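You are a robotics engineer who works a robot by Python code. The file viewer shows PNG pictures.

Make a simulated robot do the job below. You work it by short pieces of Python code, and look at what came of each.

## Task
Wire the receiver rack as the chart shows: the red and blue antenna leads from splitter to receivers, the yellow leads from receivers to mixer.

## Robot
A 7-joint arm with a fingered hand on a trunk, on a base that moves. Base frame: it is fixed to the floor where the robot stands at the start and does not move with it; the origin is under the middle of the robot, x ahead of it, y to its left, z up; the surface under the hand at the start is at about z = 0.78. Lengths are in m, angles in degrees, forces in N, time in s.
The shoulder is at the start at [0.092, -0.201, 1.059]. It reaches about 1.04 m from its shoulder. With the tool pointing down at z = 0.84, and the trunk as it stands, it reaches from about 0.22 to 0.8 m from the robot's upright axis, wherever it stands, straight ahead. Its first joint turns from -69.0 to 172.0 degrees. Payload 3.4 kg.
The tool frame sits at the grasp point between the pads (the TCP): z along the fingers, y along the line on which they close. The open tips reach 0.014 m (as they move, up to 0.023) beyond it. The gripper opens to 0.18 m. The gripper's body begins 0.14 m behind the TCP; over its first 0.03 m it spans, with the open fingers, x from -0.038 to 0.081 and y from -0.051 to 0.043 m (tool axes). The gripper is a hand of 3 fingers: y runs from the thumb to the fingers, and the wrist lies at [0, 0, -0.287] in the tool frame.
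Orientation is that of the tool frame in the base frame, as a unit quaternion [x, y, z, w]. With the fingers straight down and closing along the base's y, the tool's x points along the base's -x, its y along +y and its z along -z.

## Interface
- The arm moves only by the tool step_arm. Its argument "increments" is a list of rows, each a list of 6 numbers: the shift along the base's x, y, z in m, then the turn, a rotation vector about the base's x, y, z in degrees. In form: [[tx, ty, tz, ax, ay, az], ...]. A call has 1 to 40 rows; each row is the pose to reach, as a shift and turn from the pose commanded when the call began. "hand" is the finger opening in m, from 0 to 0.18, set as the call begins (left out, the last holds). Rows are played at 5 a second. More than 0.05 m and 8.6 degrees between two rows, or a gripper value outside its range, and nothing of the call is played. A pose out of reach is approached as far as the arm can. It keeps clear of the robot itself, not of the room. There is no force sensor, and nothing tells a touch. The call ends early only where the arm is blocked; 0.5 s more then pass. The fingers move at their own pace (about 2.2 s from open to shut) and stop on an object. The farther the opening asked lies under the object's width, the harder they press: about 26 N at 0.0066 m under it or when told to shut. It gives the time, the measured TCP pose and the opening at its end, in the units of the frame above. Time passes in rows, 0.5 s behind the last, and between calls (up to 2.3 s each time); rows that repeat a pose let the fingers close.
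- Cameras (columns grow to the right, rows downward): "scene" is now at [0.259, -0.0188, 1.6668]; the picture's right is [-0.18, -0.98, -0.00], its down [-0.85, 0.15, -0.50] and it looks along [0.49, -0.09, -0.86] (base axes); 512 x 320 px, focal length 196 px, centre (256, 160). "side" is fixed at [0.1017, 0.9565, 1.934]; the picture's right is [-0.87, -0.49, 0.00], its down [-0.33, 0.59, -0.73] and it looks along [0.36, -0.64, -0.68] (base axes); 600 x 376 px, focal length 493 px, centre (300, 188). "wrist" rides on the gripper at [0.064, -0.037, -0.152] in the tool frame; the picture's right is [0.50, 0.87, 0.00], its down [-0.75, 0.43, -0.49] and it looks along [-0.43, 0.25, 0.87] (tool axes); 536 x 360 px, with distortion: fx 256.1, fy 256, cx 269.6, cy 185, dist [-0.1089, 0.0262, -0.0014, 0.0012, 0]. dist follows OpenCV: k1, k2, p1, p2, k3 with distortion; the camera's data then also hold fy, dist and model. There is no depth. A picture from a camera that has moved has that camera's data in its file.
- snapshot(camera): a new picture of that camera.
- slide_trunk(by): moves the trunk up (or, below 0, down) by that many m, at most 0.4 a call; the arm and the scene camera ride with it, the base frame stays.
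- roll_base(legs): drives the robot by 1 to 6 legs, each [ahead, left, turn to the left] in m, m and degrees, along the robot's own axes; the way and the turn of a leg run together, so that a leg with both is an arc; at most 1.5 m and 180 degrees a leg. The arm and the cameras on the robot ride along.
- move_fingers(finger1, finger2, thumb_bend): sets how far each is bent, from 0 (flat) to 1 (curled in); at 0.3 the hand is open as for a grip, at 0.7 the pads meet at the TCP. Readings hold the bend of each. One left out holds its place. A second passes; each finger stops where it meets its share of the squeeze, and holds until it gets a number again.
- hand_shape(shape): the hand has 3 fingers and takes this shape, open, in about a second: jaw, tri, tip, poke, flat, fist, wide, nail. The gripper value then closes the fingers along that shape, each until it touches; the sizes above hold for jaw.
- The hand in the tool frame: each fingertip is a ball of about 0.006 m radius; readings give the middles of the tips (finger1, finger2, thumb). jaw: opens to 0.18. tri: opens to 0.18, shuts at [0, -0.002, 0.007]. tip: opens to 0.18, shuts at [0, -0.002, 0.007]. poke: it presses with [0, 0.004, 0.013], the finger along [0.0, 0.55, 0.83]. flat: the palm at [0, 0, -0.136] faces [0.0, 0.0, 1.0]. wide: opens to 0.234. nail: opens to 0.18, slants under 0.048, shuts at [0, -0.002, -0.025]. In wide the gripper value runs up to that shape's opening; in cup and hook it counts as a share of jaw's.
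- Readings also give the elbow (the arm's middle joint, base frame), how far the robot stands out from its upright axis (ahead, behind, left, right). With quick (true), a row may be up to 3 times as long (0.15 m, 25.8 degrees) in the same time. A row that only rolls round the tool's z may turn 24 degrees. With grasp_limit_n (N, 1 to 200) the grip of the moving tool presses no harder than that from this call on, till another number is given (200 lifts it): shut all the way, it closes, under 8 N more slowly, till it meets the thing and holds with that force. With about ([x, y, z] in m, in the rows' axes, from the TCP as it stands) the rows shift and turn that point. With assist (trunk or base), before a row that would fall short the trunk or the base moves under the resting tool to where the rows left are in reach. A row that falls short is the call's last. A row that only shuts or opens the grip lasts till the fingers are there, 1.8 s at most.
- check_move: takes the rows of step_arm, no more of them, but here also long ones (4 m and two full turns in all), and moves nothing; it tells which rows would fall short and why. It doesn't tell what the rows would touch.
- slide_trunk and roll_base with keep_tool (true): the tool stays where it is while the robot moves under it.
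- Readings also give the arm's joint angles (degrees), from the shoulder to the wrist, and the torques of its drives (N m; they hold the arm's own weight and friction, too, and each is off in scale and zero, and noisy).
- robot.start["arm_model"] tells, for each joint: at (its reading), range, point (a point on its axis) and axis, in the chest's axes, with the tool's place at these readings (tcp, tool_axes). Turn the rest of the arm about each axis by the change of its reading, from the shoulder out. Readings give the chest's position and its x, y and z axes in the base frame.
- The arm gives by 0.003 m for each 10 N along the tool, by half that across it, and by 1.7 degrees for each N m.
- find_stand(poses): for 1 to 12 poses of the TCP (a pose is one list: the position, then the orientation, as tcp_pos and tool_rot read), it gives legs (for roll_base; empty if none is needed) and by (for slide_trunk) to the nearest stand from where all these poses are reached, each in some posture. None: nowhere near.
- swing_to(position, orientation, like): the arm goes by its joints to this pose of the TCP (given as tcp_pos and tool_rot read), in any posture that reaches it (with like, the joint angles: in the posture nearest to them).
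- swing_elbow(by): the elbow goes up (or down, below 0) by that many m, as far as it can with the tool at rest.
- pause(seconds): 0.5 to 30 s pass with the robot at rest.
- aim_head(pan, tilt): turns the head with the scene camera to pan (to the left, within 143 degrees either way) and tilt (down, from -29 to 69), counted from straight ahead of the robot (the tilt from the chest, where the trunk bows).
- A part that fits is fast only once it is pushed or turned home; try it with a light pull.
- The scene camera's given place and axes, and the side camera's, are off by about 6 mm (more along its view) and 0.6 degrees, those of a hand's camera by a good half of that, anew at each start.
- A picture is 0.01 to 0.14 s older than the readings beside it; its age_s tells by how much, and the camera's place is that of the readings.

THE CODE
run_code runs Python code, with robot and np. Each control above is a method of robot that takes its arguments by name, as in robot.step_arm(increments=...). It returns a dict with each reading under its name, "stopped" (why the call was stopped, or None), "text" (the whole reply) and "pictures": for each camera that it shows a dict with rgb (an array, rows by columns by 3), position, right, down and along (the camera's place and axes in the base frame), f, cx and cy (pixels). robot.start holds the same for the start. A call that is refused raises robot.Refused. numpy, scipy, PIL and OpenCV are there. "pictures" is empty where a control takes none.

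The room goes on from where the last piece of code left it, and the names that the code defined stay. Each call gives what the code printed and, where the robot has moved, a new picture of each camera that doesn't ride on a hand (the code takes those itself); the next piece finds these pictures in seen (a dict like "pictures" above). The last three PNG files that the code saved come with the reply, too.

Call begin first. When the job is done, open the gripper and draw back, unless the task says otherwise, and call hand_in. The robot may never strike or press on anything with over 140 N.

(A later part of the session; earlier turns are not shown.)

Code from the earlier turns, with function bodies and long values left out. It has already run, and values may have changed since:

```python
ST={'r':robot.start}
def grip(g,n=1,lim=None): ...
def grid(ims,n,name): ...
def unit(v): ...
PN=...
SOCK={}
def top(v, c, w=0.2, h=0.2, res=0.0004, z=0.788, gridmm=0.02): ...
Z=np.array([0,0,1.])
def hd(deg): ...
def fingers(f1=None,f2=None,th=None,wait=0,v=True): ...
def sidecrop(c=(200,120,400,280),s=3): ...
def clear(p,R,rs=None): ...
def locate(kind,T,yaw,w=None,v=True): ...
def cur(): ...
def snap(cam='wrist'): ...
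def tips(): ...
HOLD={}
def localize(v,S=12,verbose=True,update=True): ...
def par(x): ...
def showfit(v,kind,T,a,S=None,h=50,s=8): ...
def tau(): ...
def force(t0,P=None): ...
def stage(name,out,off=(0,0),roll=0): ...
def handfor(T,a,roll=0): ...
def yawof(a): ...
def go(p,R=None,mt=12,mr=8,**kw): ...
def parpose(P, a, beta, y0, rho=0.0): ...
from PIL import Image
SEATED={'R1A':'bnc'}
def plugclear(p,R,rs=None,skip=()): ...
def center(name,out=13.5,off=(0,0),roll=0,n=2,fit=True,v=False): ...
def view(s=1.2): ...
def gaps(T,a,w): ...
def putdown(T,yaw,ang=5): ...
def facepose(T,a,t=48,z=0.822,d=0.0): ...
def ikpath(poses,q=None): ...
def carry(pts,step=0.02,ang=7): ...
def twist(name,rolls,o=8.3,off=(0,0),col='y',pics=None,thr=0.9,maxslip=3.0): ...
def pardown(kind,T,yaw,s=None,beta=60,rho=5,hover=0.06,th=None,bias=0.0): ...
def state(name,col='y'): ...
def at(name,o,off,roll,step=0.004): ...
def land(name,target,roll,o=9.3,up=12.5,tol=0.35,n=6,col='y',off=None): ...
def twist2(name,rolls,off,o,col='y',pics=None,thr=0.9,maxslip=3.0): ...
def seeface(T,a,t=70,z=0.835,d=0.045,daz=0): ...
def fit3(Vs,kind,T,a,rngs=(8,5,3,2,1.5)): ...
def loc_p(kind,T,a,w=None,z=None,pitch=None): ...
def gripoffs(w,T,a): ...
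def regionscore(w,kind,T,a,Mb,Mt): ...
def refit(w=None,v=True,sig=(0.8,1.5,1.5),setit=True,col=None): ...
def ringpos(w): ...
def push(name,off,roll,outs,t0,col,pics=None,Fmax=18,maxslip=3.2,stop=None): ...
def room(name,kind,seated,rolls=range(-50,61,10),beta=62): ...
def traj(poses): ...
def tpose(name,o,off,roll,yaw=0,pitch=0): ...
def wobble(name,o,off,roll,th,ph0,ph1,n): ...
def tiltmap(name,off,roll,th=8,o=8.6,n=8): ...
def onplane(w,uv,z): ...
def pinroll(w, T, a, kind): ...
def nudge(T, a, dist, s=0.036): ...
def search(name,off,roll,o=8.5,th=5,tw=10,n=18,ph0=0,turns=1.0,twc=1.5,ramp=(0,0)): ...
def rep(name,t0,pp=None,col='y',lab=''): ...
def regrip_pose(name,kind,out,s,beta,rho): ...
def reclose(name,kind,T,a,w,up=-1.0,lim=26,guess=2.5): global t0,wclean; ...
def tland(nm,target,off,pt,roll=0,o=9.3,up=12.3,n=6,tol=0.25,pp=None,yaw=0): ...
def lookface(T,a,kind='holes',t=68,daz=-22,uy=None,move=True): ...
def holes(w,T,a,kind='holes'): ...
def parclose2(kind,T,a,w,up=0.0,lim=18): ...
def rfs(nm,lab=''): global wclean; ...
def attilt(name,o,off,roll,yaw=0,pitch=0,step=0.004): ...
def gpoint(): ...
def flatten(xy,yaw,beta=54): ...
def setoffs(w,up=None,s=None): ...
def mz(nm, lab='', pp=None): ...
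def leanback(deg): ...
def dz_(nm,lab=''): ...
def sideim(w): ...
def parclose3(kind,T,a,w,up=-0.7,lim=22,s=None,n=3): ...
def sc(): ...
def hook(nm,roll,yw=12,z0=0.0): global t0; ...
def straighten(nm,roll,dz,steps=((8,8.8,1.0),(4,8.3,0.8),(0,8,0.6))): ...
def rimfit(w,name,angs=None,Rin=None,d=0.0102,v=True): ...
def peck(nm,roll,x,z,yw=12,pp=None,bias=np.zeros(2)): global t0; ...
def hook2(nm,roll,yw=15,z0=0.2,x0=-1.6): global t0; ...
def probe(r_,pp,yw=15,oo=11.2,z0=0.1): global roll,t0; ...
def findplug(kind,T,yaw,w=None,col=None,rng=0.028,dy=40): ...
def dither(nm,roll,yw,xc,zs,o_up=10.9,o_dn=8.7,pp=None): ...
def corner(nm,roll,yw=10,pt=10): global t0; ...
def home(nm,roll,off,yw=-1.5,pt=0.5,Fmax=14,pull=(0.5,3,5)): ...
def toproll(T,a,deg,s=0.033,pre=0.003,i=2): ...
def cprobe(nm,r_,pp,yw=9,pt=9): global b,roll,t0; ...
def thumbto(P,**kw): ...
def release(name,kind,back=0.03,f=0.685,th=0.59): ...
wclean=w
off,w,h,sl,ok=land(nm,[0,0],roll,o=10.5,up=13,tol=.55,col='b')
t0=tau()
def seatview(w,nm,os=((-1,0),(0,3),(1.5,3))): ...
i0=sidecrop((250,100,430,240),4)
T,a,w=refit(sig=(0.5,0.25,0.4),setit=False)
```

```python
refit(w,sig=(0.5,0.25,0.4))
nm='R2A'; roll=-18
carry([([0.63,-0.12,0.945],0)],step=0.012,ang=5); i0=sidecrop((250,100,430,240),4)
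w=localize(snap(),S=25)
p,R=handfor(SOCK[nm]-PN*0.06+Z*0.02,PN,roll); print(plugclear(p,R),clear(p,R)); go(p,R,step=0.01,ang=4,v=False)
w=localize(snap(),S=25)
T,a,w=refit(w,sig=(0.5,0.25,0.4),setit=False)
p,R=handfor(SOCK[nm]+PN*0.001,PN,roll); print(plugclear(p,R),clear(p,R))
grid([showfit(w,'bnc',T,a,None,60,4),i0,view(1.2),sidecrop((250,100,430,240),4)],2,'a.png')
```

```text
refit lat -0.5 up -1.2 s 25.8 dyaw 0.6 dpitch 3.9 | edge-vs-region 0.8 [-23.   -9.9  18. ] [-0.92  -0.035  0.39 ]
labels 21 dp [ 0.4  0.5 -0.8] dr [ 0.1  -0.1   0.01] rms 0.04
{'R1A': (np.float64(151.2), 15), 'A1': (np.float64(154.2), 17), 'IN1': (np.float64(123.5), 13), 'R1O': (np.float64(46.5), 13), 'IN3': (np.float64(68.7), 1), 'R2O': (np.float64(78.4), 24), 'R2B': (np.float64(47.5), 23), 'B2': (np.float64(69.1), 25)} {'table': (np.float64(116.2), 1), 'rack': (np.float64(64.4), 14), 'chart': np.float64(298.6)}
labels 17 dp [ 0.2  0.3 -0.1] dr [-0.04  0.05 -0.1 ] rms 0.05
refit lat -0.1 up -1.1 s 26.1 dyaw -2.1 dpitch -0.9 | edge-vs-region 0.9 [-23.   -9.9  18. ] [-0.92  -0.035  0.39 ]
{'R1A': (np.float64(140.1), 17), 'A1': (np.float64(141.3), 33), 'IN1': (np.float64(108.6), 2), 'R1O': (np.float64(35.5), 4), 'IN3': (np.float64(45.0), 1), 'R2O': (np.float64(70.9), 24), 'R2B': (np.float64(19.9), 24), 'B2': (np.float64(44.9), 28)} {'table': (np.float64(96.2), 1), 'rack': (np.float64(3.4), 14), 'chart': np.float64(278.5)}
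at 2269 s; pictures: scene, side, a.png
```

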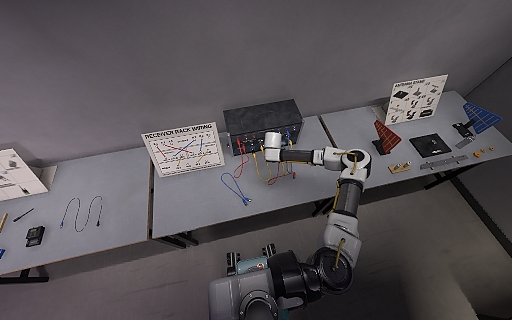

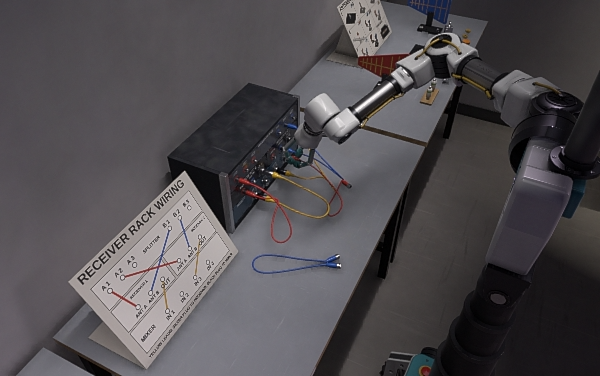

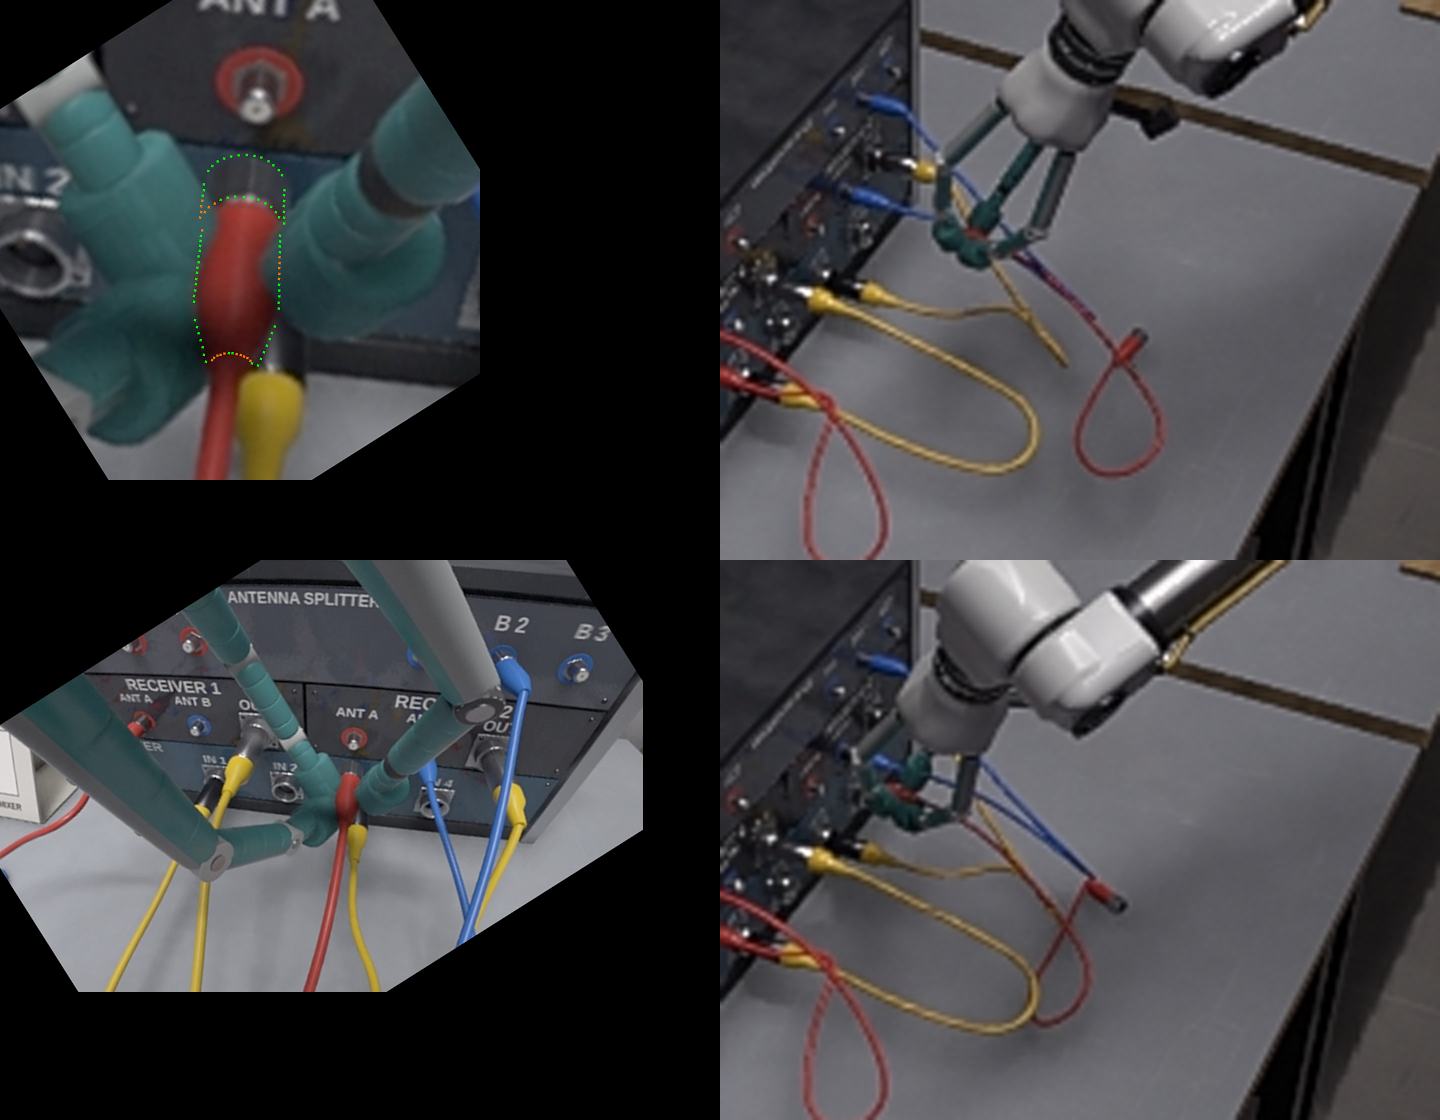

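```python
def stage2(nm,roll,outs=(28,19),setit=True):
    ims=[];Ts=[]
    for o in outs:
        w=stage(nm,o,roll=roll); T,a,w=refit(w,sig=(0.5,0.25,0.4),setit=False); ims.append(showfit(w,'bnc',T,a,SOCK[nm],60,6)); Ts.append((w['R'].inv().apply(T-w['tcp']),w['R'].inv().apply(a))); print((Ts[-1][0]*1000).round(1),Ts[-1][1].round(3))
    if setit: HOLD['T']=np.mean([t[0] for t in Ts],0); HOLD['a']=unit(np.mean([t[1] for t in Ts],0))
    grid(ims,len(ims),'a.png'); print(tips())
stage2(nm,roll)
```

```text
refit lat 0.3 up -1.3 s 26.0 dyaw -0.3 dpitch -2.7 | edge-vs-region 1.0 [-23.   -9.9  18. ] [-0.92  -0.035  0.39 ]
[-22.5 -10.1  19.1] [-0.901 -0.032  0.433]
refit lat 0.1 up -1.4 s 25.8 dyaw -0.3 dpitch -2.3 | edge-vs-region 1.0 [-23.   -9.9  18. ] [-0.92  -0.035  0.39 ]
[-22.4  -9.9  18.9] [-0.904 -0.032  0.426]
[[3.8, 2.6, 6.2], [-3.7, 1.3, 7.7], [0.5, -19.8, 6.4]]
at 2271 s; pictures: scene, side, a.png
```

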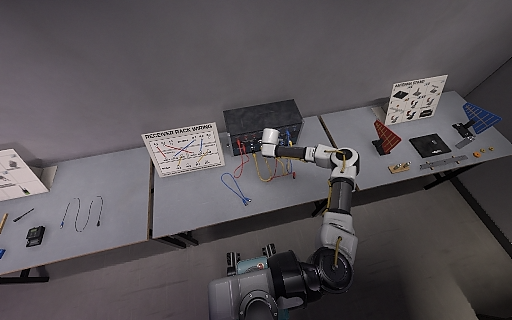

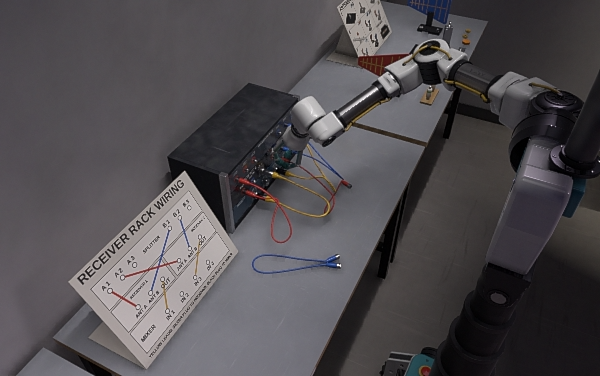

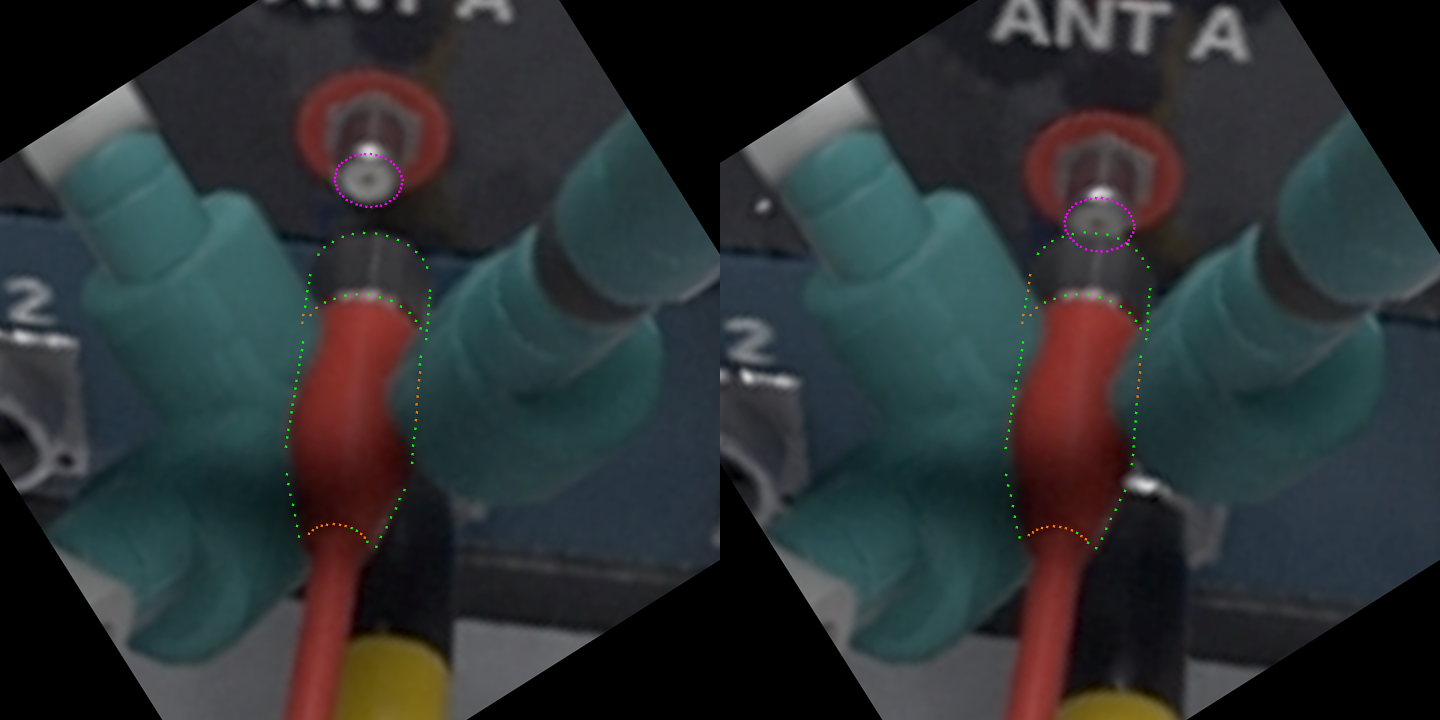

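```python
HOLD['T']=np.array([-22.8,-10.0,18.3])/1000; HOLD['a']=unit(np.array([-0.915,-0.033,0.40]))
def startpush(nm,roll,col,outs=(8,5.5,3),tgt=(0,0)):
    global wclean,t0,off
    w=center(nm,14.5,off=tgt,roll=roll,fit=False); wclean=w; t0=tau()
    off,w,h,sl,ok=land(nm,list(tgt),roll,o=10.5,up=13,tol=.6,col=col); print(ok,force(t0).round(1))
    pp=[w]; t0=tau()
    log=push(nm,off,roll,list(outs),t0,col,pics=pp,Fmax=7); print(tips())
    grid([showfit(w,'bnc',w['tcp']+w['R'].apply(HOLD['T']),w['R'].apply(HOLD['a']),SOCK[nm],45,4) for w in pp],4,'a.png')
startpush(nm,roll,'r')
```

```text
land off [0. 0.] hand [10.   0.8  0.6] slip [-0.  0.]
land off [-0.6 -0.4] hand [10.3  0.2 -0.5] slip [-0.  0.]
True [-0.6  0.1  0.6]
cmd 8.0 F [ 2.  -0.4 -0.6] hand [ 8.5 -0.4 -0.4] slip [0.  0.1] out 8.5
cmd 5.5 F [ 4.2  0.2 -0.9] hand [ 6.6  0.  -0.1] slip [1.1 0.2] out 7.7
cmd 3.0 F [ 6.5 -0.  -1.1] hand [ 4.8  0.3 -0.4] slip [0.7 0.4] out 5.5
[[3.8, 2.6, 6.2], [-2.6, 0.8, 7.0], [-0.2, -17.9, 4.8]]
at 2276 s; pictures: scene, side, a.png
```

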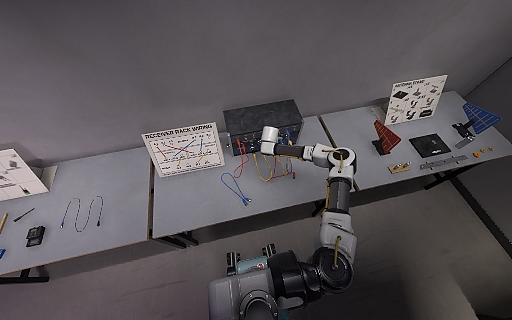

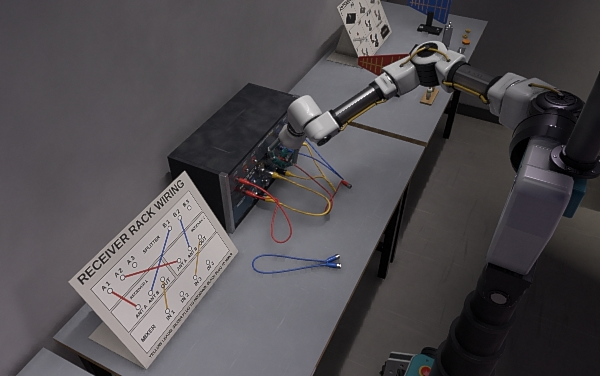

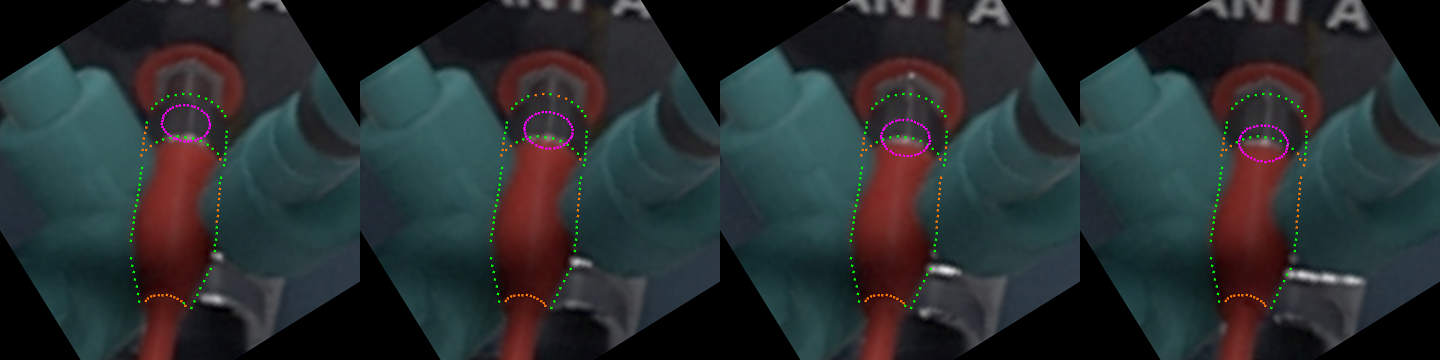

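```python
pp=[]
log=push(nm,off,roll,[0.5,-2,-4,-6,-8],t0,'r',pics=pp,Fmax=14); print(tips())
grid([showfit(w,'bnc',w['tcp']+w['R'].apply(HOLD['T']),w['R'].apply(HOLD['a']),SOCK[nm],50,4) for w in pp],3,'c.png')
```

```text
cmd 0.5 F [ 8.7 -0.1 -1.5] hand [ 3.8  0.1 -0.4] slip [1.9 0.3] out 5.6
cmd -2.0 F [11.3 -0.4 -1.3] hand [ 2.4  0.2 -0.5] slip [2.4 0.1] out 4.9
cmd -4.0 F [10.1  0.  -1.5] hand [-0.7  0.6 -0.5] slip [1.4 0. ] out 0.7
cmd -6.0 F [10.6  0.2 -1.2] hand [-2.2  0.7 -0.3] slip [1.3 0.1] out -0.8
cmd -8.0 F [13.8  0.5 -2.5] hand [-2.6  0.7 -0.4] slip [2.5 0.2] out -0.1
[[5.0, 2.2, 6.8], [-1.8, 1.4, 7.5], [-0.2, -17.9, 4.8]]
at 2279 s; pictures: scene, side, c.png
```

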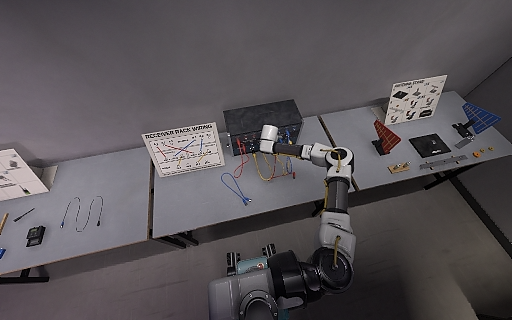

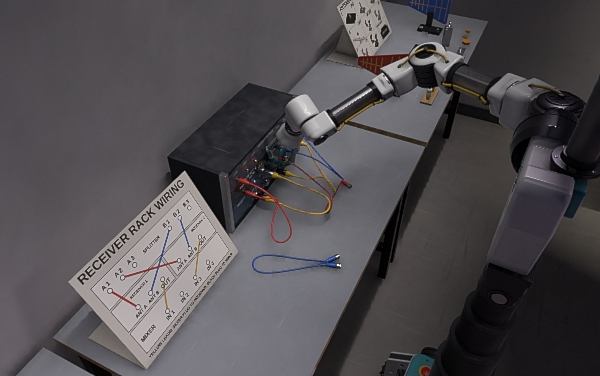

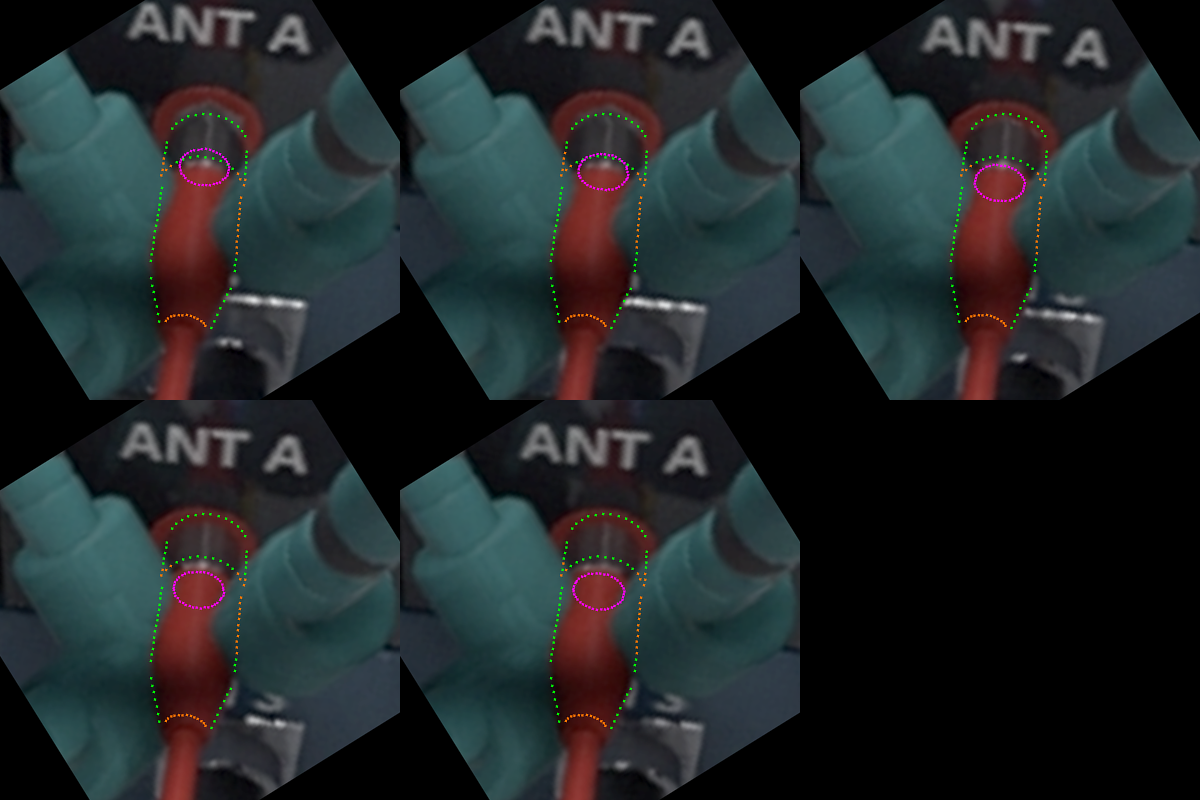

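```python
log=push(nm,off,roll,[-3,-0.5,1.5],t0,'r',Fmax=20,maxslip=5,stop=lambda o,out,F:F<-3.5 or out>2)
log=push(nm,off,roll,[-3.5,-7.5,-1.5],t0,'r',Fmax=20,maxslip=5)
w=release(nm,'bnc'); seatview(w,nm)
```

```text
cmd -3.0 F [ 6.4 -0.1 -1.9] hand [-1.9  0.5 -0.4] slip [2.4 0.2] out 0.5
cmd -0.5 F [ 0.6 -0.4  0.7] hand [-1.2 -0.   0. ] slip [1.7 0. ] out 0.6
cmd 1.5 F [-2.1 -0.2 -0.1] hand [-0.6 -0.2  0. ] slip [ 0.6 -0.1] out 0.0
cmd -3.5 F [ 5.7  0.8 -2.7] hand [-1.6  0.1 -0.1] slip [ 1.4 -0.2] out -0.2
cmd -7.5 F [11.9  1.3 -3.1] hand [-2.4  0.2 -0.2] slip [3. 0.] out 0.5
cmd -1.5 F [ 1.7 -0.5 -0.6] hand [-1.4 -0.1  0. ] slip [ 1.9 -0.3] out 0.5
bend [0.68, 0.68, 0.59] tips mm [[8.9, 4.8, 6.3], [-9.2, 4.4, 6.7], [-0.5, -30.4, 6.3]] gap 0.0213 
R2A depth-fit out -2.8 yaw 0.8 pitch 8.3 e 0.23
at 2287 s; pictures: scene, side, b.png
```

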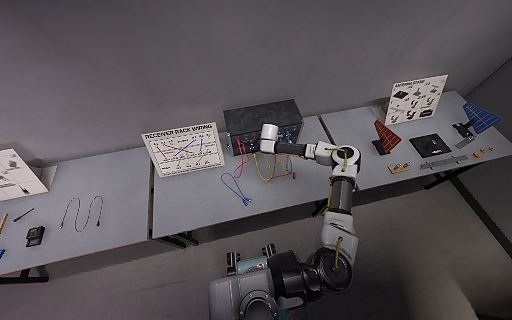

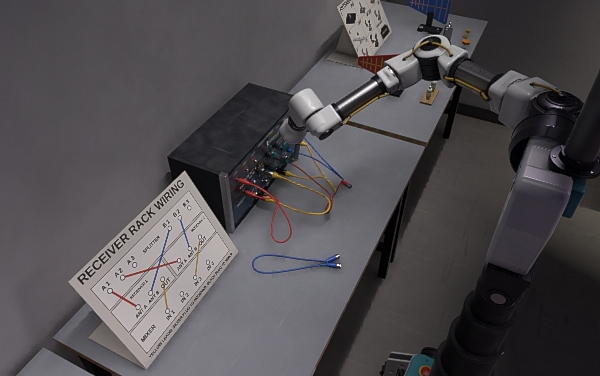

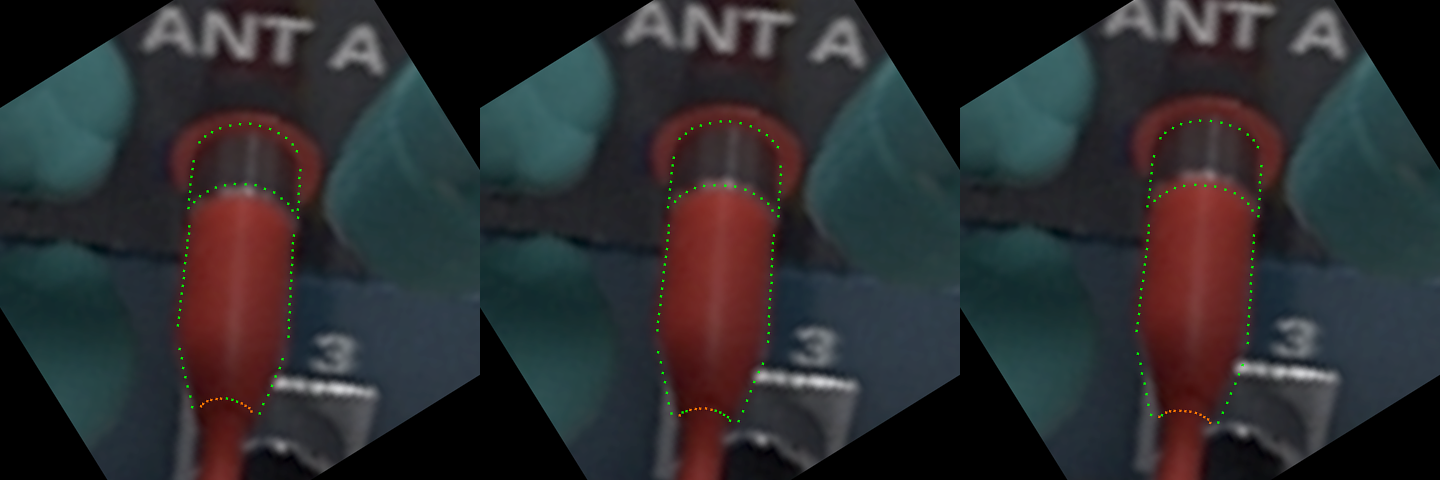

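```python
p,R=cur(); go(p+np.array([-0.05,0.0,0.07]),R,step=0.015,v=False)
go(*parpose([0.60,-0.10,1.02],hd(0),70,0.0125,5),step=0.025,v=False)
go(*parpose([0.50,-0.10,1.0],hd(0),75,0.0125,5),step=0.025,v=False)
fingers(0.2,0.2,0.2,wait=0.6,v=False)
w=snap(); Image.fromarray(top(w,(0.58,-0.06),0.56,0.36,0.0005,gridmm=0.05)).save('a.png'); Image.fromarray(view(1.8)).save('b.png')
Image.fromarray(sidecrop((220,110,400,290),5)).save('c.png')
```

```text
at 2294 s; pictures: scene, side, a.png, b.png, c.png
```

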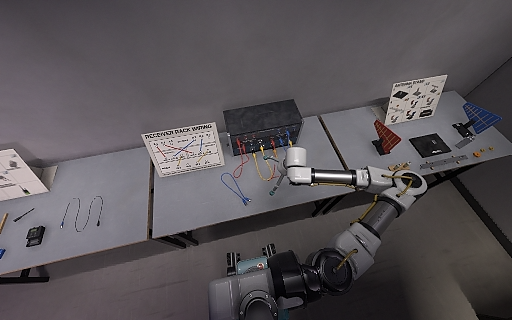

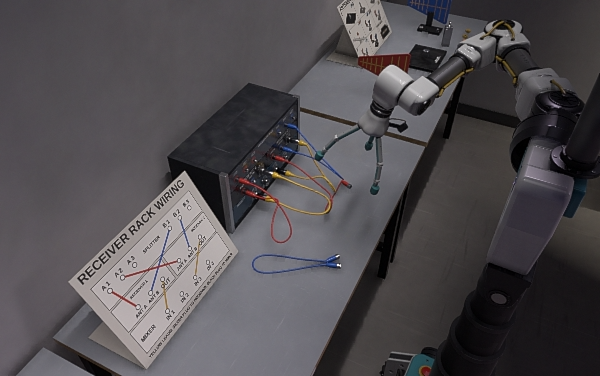

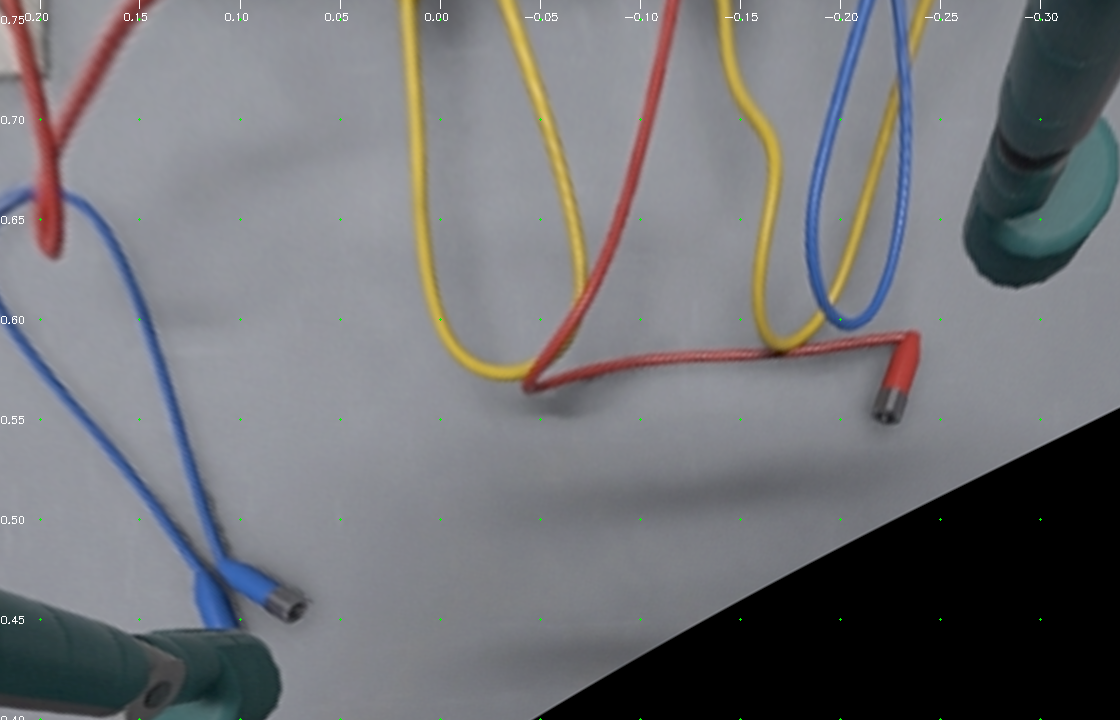

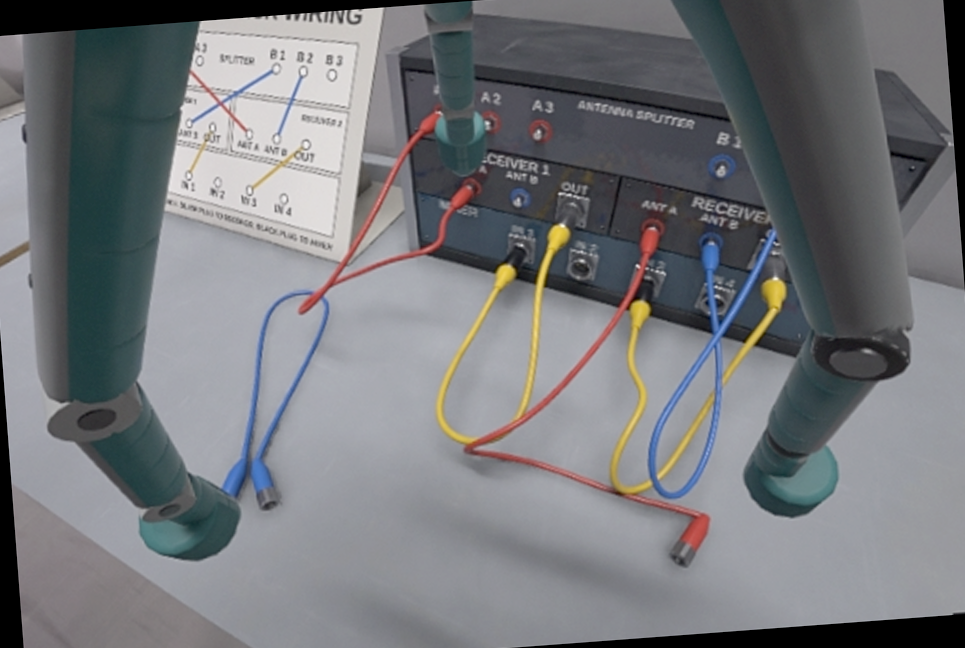

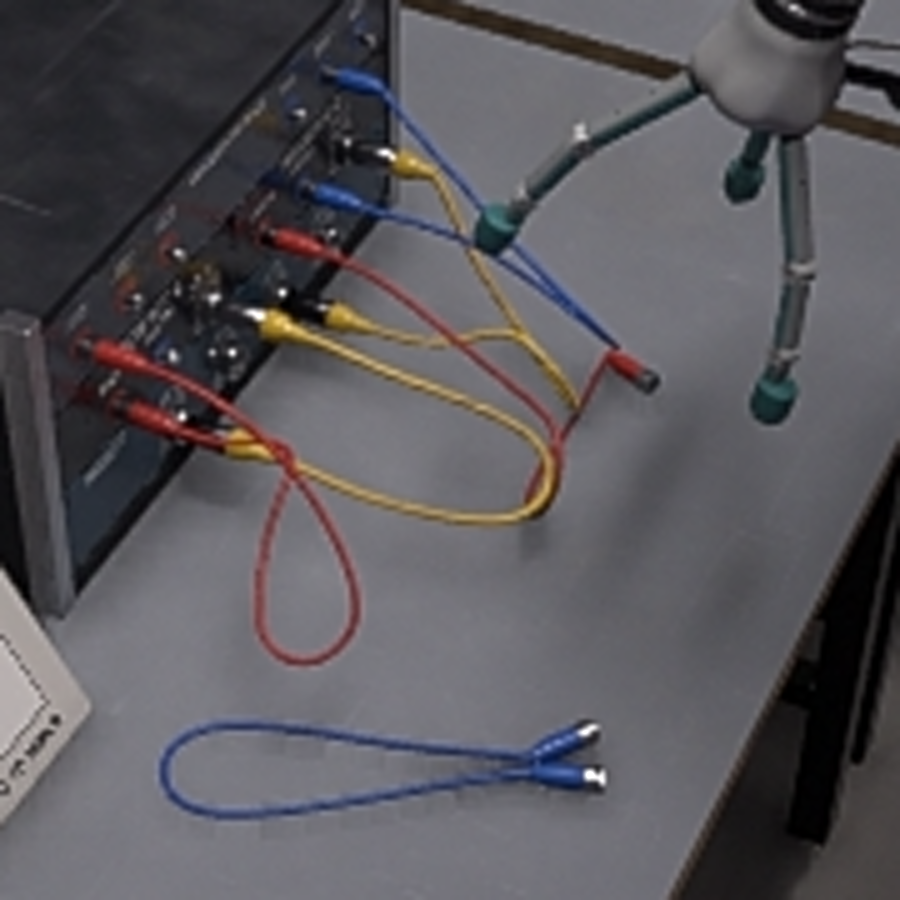

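```python
grip(0.03,3); fingers(0.705,0.705,0.575,wait=0.5)
ps=[parpose([0.48,0.0,0.93],hd(-60),68,0.0125,5),parpose([0.49,0.1,0.86],hd(-125),68,0.0125,5),parpose([0.52,0.12,0.79],hd(-165),72,0.0125,5),parpose([0.46,0.05,0.79],hd(-150),62,0.0125,5),parpose([0.46,-0.05,0.86],hd(-100),62,0.0125,5),parpose([0.52,-0.05,0.95],hd(-40),62,0.0125,5),parpose([0.66,0.0,0.94],hd(0),62,0.0125,0),parpose(SOCK['R1B']-PN*0.02,PN,62,0.0105,-5),parpose(SOCK['A2']-PN*0.02,PN,62,0.0105,10)]
for r in ikpath(ps): print(r)
print({k:v for k,v in ST['r'].items() if k not in ('pictures','text')})
room('R1B','bnc',list(SEATED.keys()),rolls=range(-25,21,5))
```

```text
bend [0.7, 0.7, 0.57] tips mm [[6.0, 3.1, 6.9], [-6.0, 4.2, 6.7], [-0.5, -34.2, 6.5]] gap 0.0242 
([79.0, 35.0, -102.0, 130.0, 58.0, -101.0, 69.0], np.float64(0.0001))
([69.0, 14.0, -91.0, 94.0, 74.0, -108.0, 118.0], np.float64(0.0))
([62.0, 12.0, -85.0, 79.0, 74.0, -98.0, 143.0], np.float64(0.0))
([61.0, 18.0, -88.0, 87.0, 77.0, -105.0, 133.0], np.float64(0.0))
([70.0, 32.0, -100.0, 116.0, 64.0, -108.0, 99.0], np.float64(0.0))
([84.0, 44.0, -109.0, 134.0, 47.0, -94.0, 47.0], np.float64(0.0))
([88.0, 40.0, -112.0, 114.0, 49.0, -66.0, -2.0], np.float64(0.0))
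([85.0, 26.0, -113.0, 86.0, 55.0, -58.0, -16.0], np.float64(0.0))
([88.0, 32.0, -106.0, 92.0, 64.0, -52.0, -18.0], np.float64(0.0))
{'stopped': None, 'clock': 2298.6, 'tcp_pos': [0.4979, -0.0873, 1.0076], 'tool_rot': [0.006, 0.991, 0.042, 0.129], 'finger_gap': 0.0242, 'shape': 'fingers', 'bend': [0.7, 0.7, 0.57], 'fingertips': [[0.006, 0.0031, 0.0069], [-0.006, 0.0042, 0.0067], [-0.0005, -0.0342, 0.0065]], 'joint angles': [91.2, 66.6, -100.6, 139.6, 68.9, -75.1, -13.2], 'joint torques': [13.71, 1.38, 7.38, 0.49, -1.06, 0.04, -0.03], 'elbow': [0.2284, -0.4175, 1.3148], 'trunk travel left (down, up)': [-0.425, 0.118], 'robot x, y, heading': [0.0218, 0.1241, 0.3], 'stands out': [0.514, 0.283, 0.256, 0.617], 'chest position': [0.0278, 0.1187, 1.3203], 'chest axes': [[0.9999, 0.0027, -0.0106], [-0.0027, 1.0, 0.0049], [0.0106, -0.0049, 0.9999]], 'head pan, tilt': [-10.2, 59.6]}
R1B after ['R1A', 'A1', 'IN1', 'R1O', 'IN3', 'R2O', 'R2B', 'B2', 'R2A'] -25:-3 -20:5 -15:11 -10:16 -5:15 0:13 5:12 10:9 15:6 20:2
at 2299 s; pictures: scene, side
```

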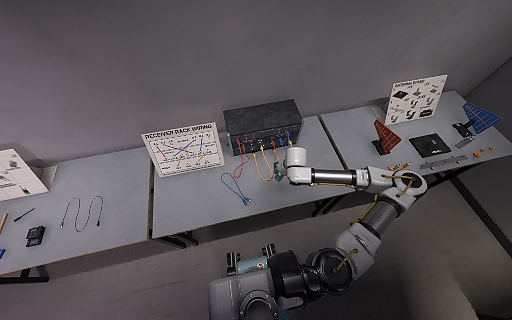

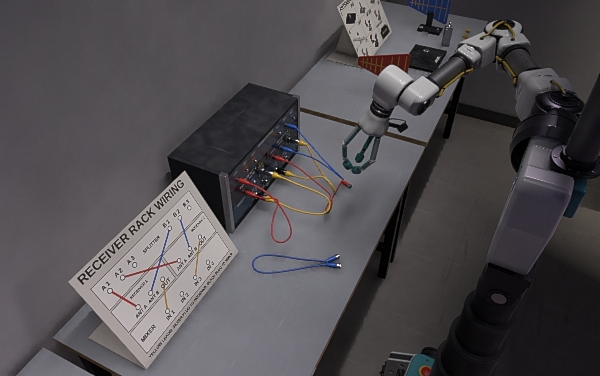

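```python
HOLD['col']='b'
go(*parpose([0.47,0.0,0.93],hd(-60),70,0.0125,5),step=0.025,v=False)
go(*parpose([0.49,0.10,0.86],hd(-135),74,0.0125,7),step=0.02,v=False)
w=snap(); Image.fromarray(top(w,(0.5,0.1),0.24,0.24,0.0003,z=0.785)).save('a.png'); print(ST['r']['joint angles'])
Image.fromarray(sidecrop((220,130,400,290),4)).save('c.png')
```

```text
[74.3, 18.0, -96.8, 101.0, 77.7, -98.4, 131.5]
at 2305 s; pictures: scene, side, a.png, c.png
```

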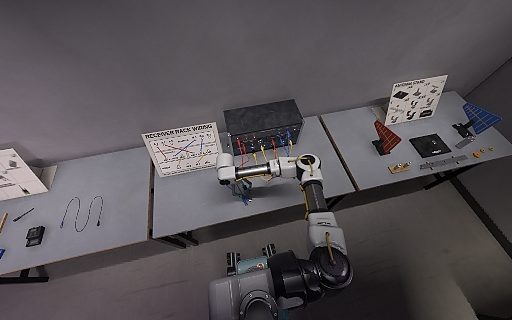

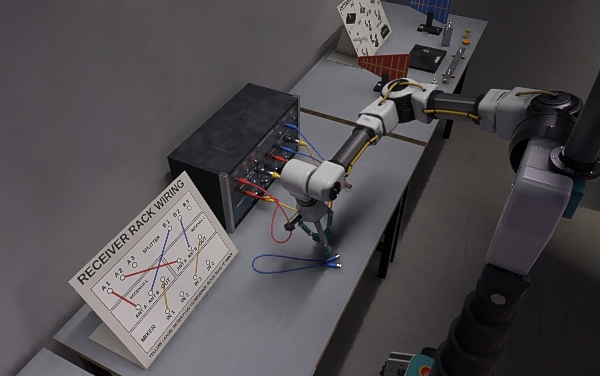

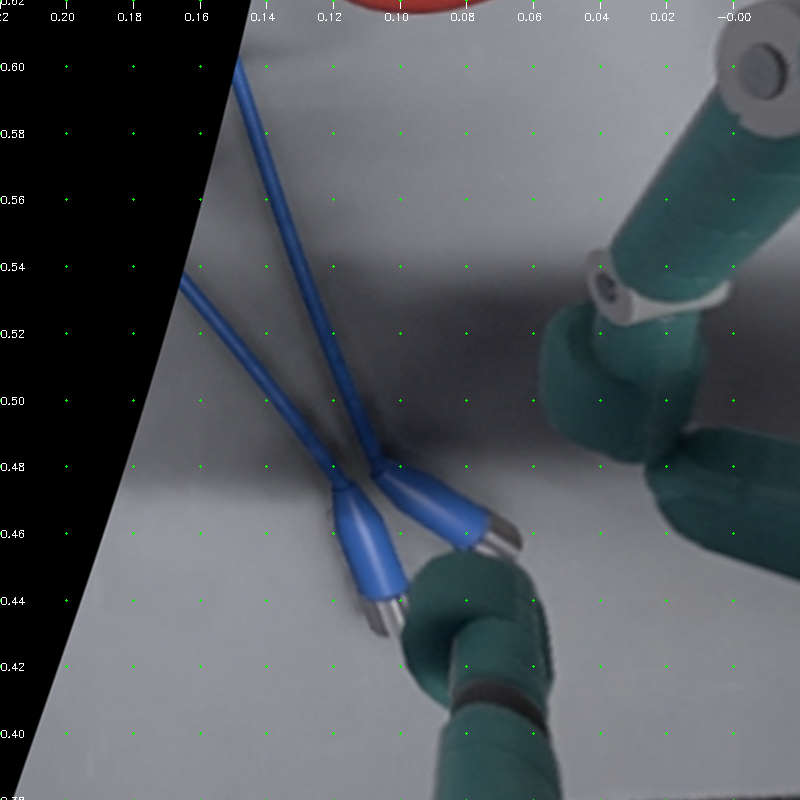

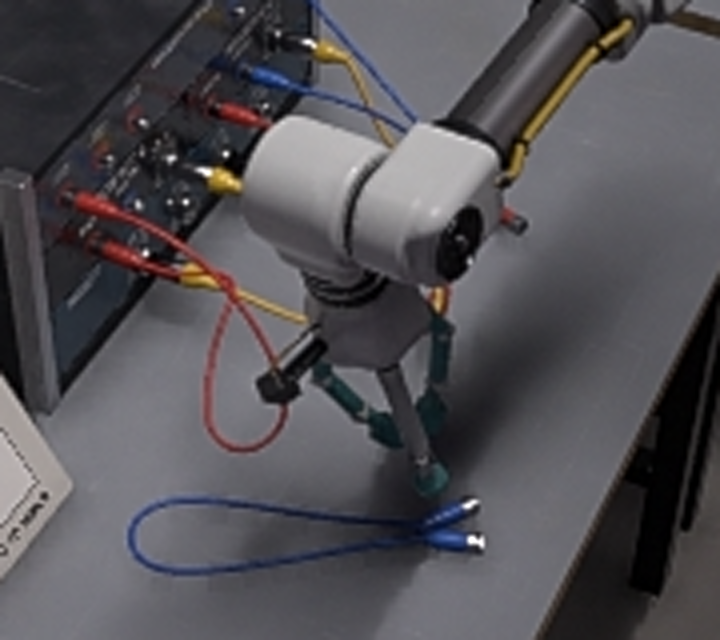

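```python
go(*parpose([0.50,0.11,0.83],hd(-160),76,0.0125,6),step=0.015,v=False); print(ST['r']['joint angles'])
thumbto([0.514,0.130,0.80],step=0.008); t0=tau()
thumbto([0.514,0.130,0.7885],step=0.003); print(force(t0).round(1)); w1=snap()
thumbto([0.503,0.095,0.7885],step=0.003); w2=snap()
thumbto([0.498,0.075,0.7885],step=0.003); w3=snap()
grid([top(w,(0.48,0.09),0.16,0.16,0.00033,z=0.786) for w in (w1,w2,w3)],3,'a.png')
```

```text
[69.6, 18.9, -92.9, 95.6, 77.9, -94.9, 149.5]
[-0.2  0.  -0. ]
at 2314 s; pictures: scene, side, a.png
```

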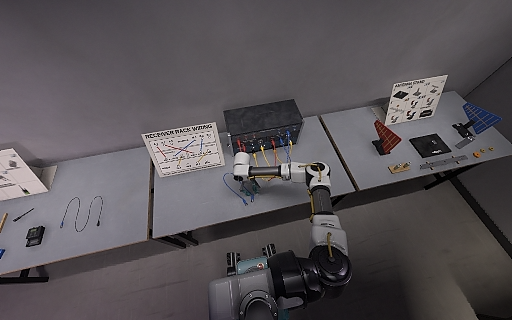

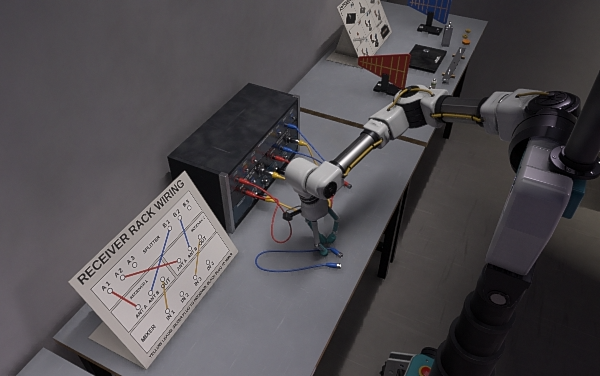

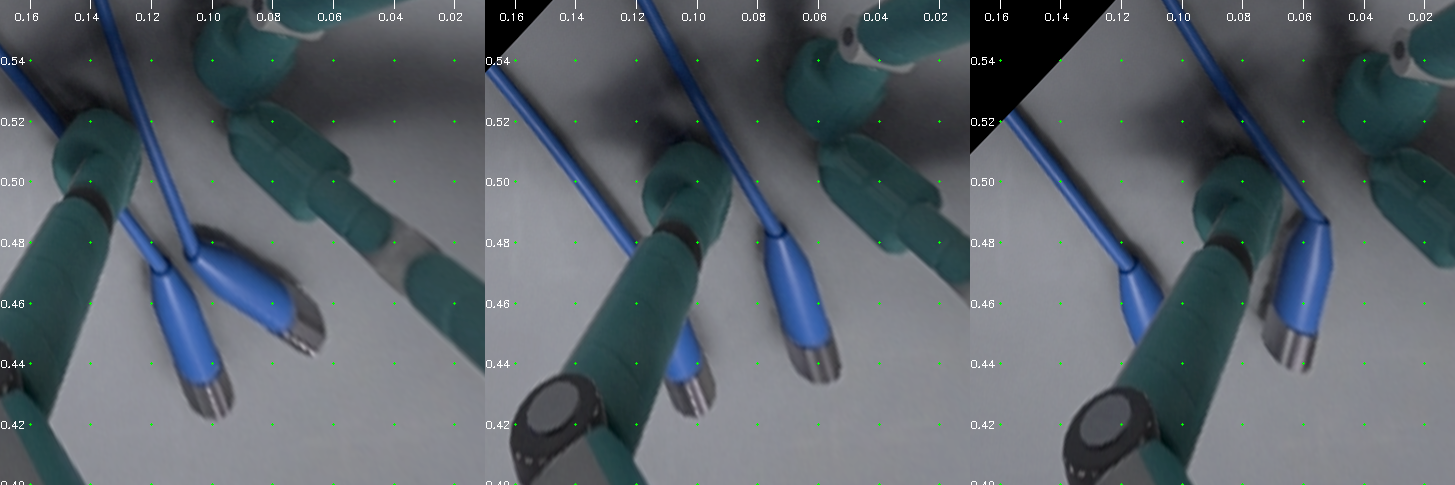

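```python
thumbto([0.496,0.080,0.7890],step=0.003); thumbto([0.496,0.080,0.812],step=0.008); thumbto([0.457,0.081,0.812],step=0.01)
w1=snap(); T,a,_=locate('bnc',[0.444,0.066],168,w=w1)
thumbto([0.457,0.081,0.7892],step=0.004)
thumbto([0.459,0.048,0.7892],step=0.003); w2=snap()
grid([top(w,(0.47,0.07),0.16,0.16,0.00033,z=0.786) for w in (w1,w2)],2,'a.png')
```

```text
bnc tip [0.4476 0.0665 0.7875] yaw 166.1 e 0.16
at 2322 s; pictures: scene, side, a.png
```

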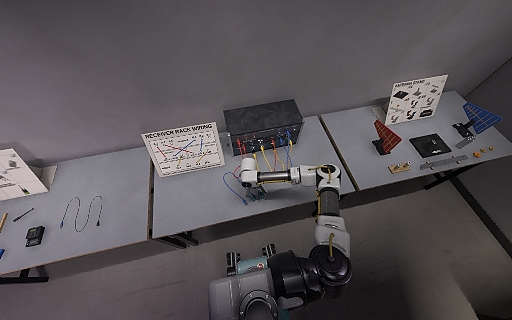

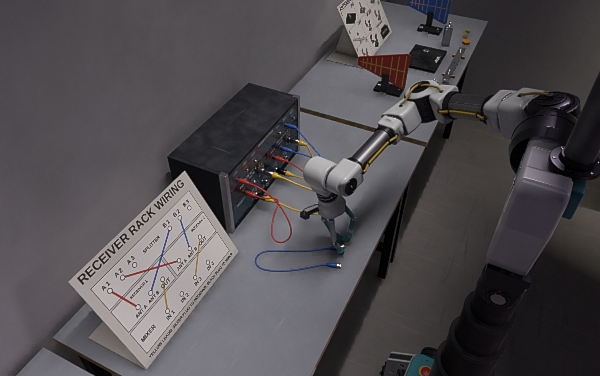

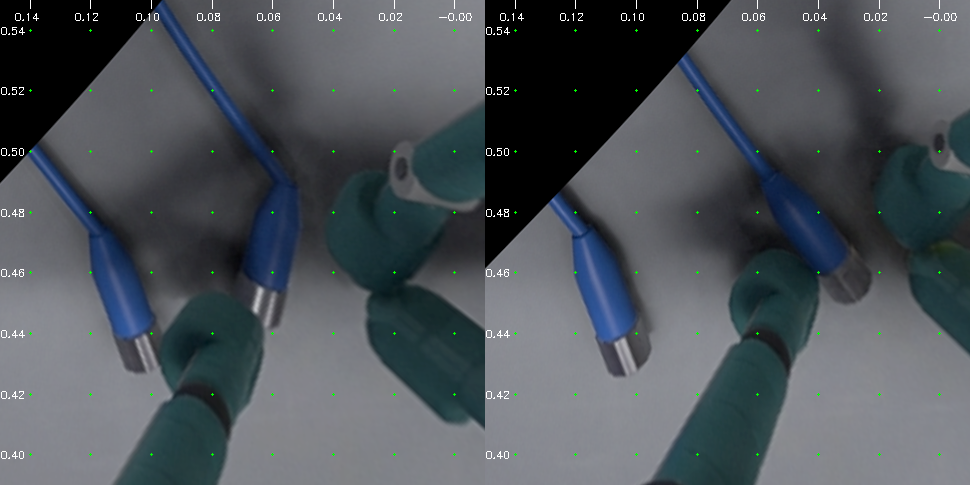

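```python
thumbto([0.457,0.052,0.7895],step=0.003); thumbto([0.457,0.052,0.825],step=0.008)
T,a,w=locate('bnc',[0.457,0.029],-145)
T,a,w=pardown('bnc',T,yawof(a),beta=62,rho=4,s=0.025,hover=0.045)
grid([showfit(w,'bnc',T,a,None,70,4),sidecrop((220,130,400,290),3)],2,'a.png')
```

```text
bnc tip [0.4556 0.0318 0.7875] yaw -143.6 e 0.20
bend [0.7, 0.7, 0.58] tips mm [[6.0, 3.1, 6.9], [-6.0, 4.2, 6.7], [0.0, -32.7, 8.2]] gap 0.0222 
bnc tip [0.4578 0.0323 0.7875] yaw -143.5 e 0.16
bnc tip [0.4569 0.031  0.7875] yaw -143.8 e 0.20
touch at dz 0.0 F -1.4 [False False  True] [[6.0, 3.1, 6.9], [-6.0, 4.2, 6.7], [0.3, -34.2, 6.8]]
bnc tip [0.4575 0.0322 0.7875] yaw -143.4 e 0.14
tips rel. plug (s,right,up): [[28.4, -18.9, -0.8], [18.5, -18.1, 6.3], [23.7, 18.9, -1.2]]
at 2335 s; pictures: scene, side, a.png
```

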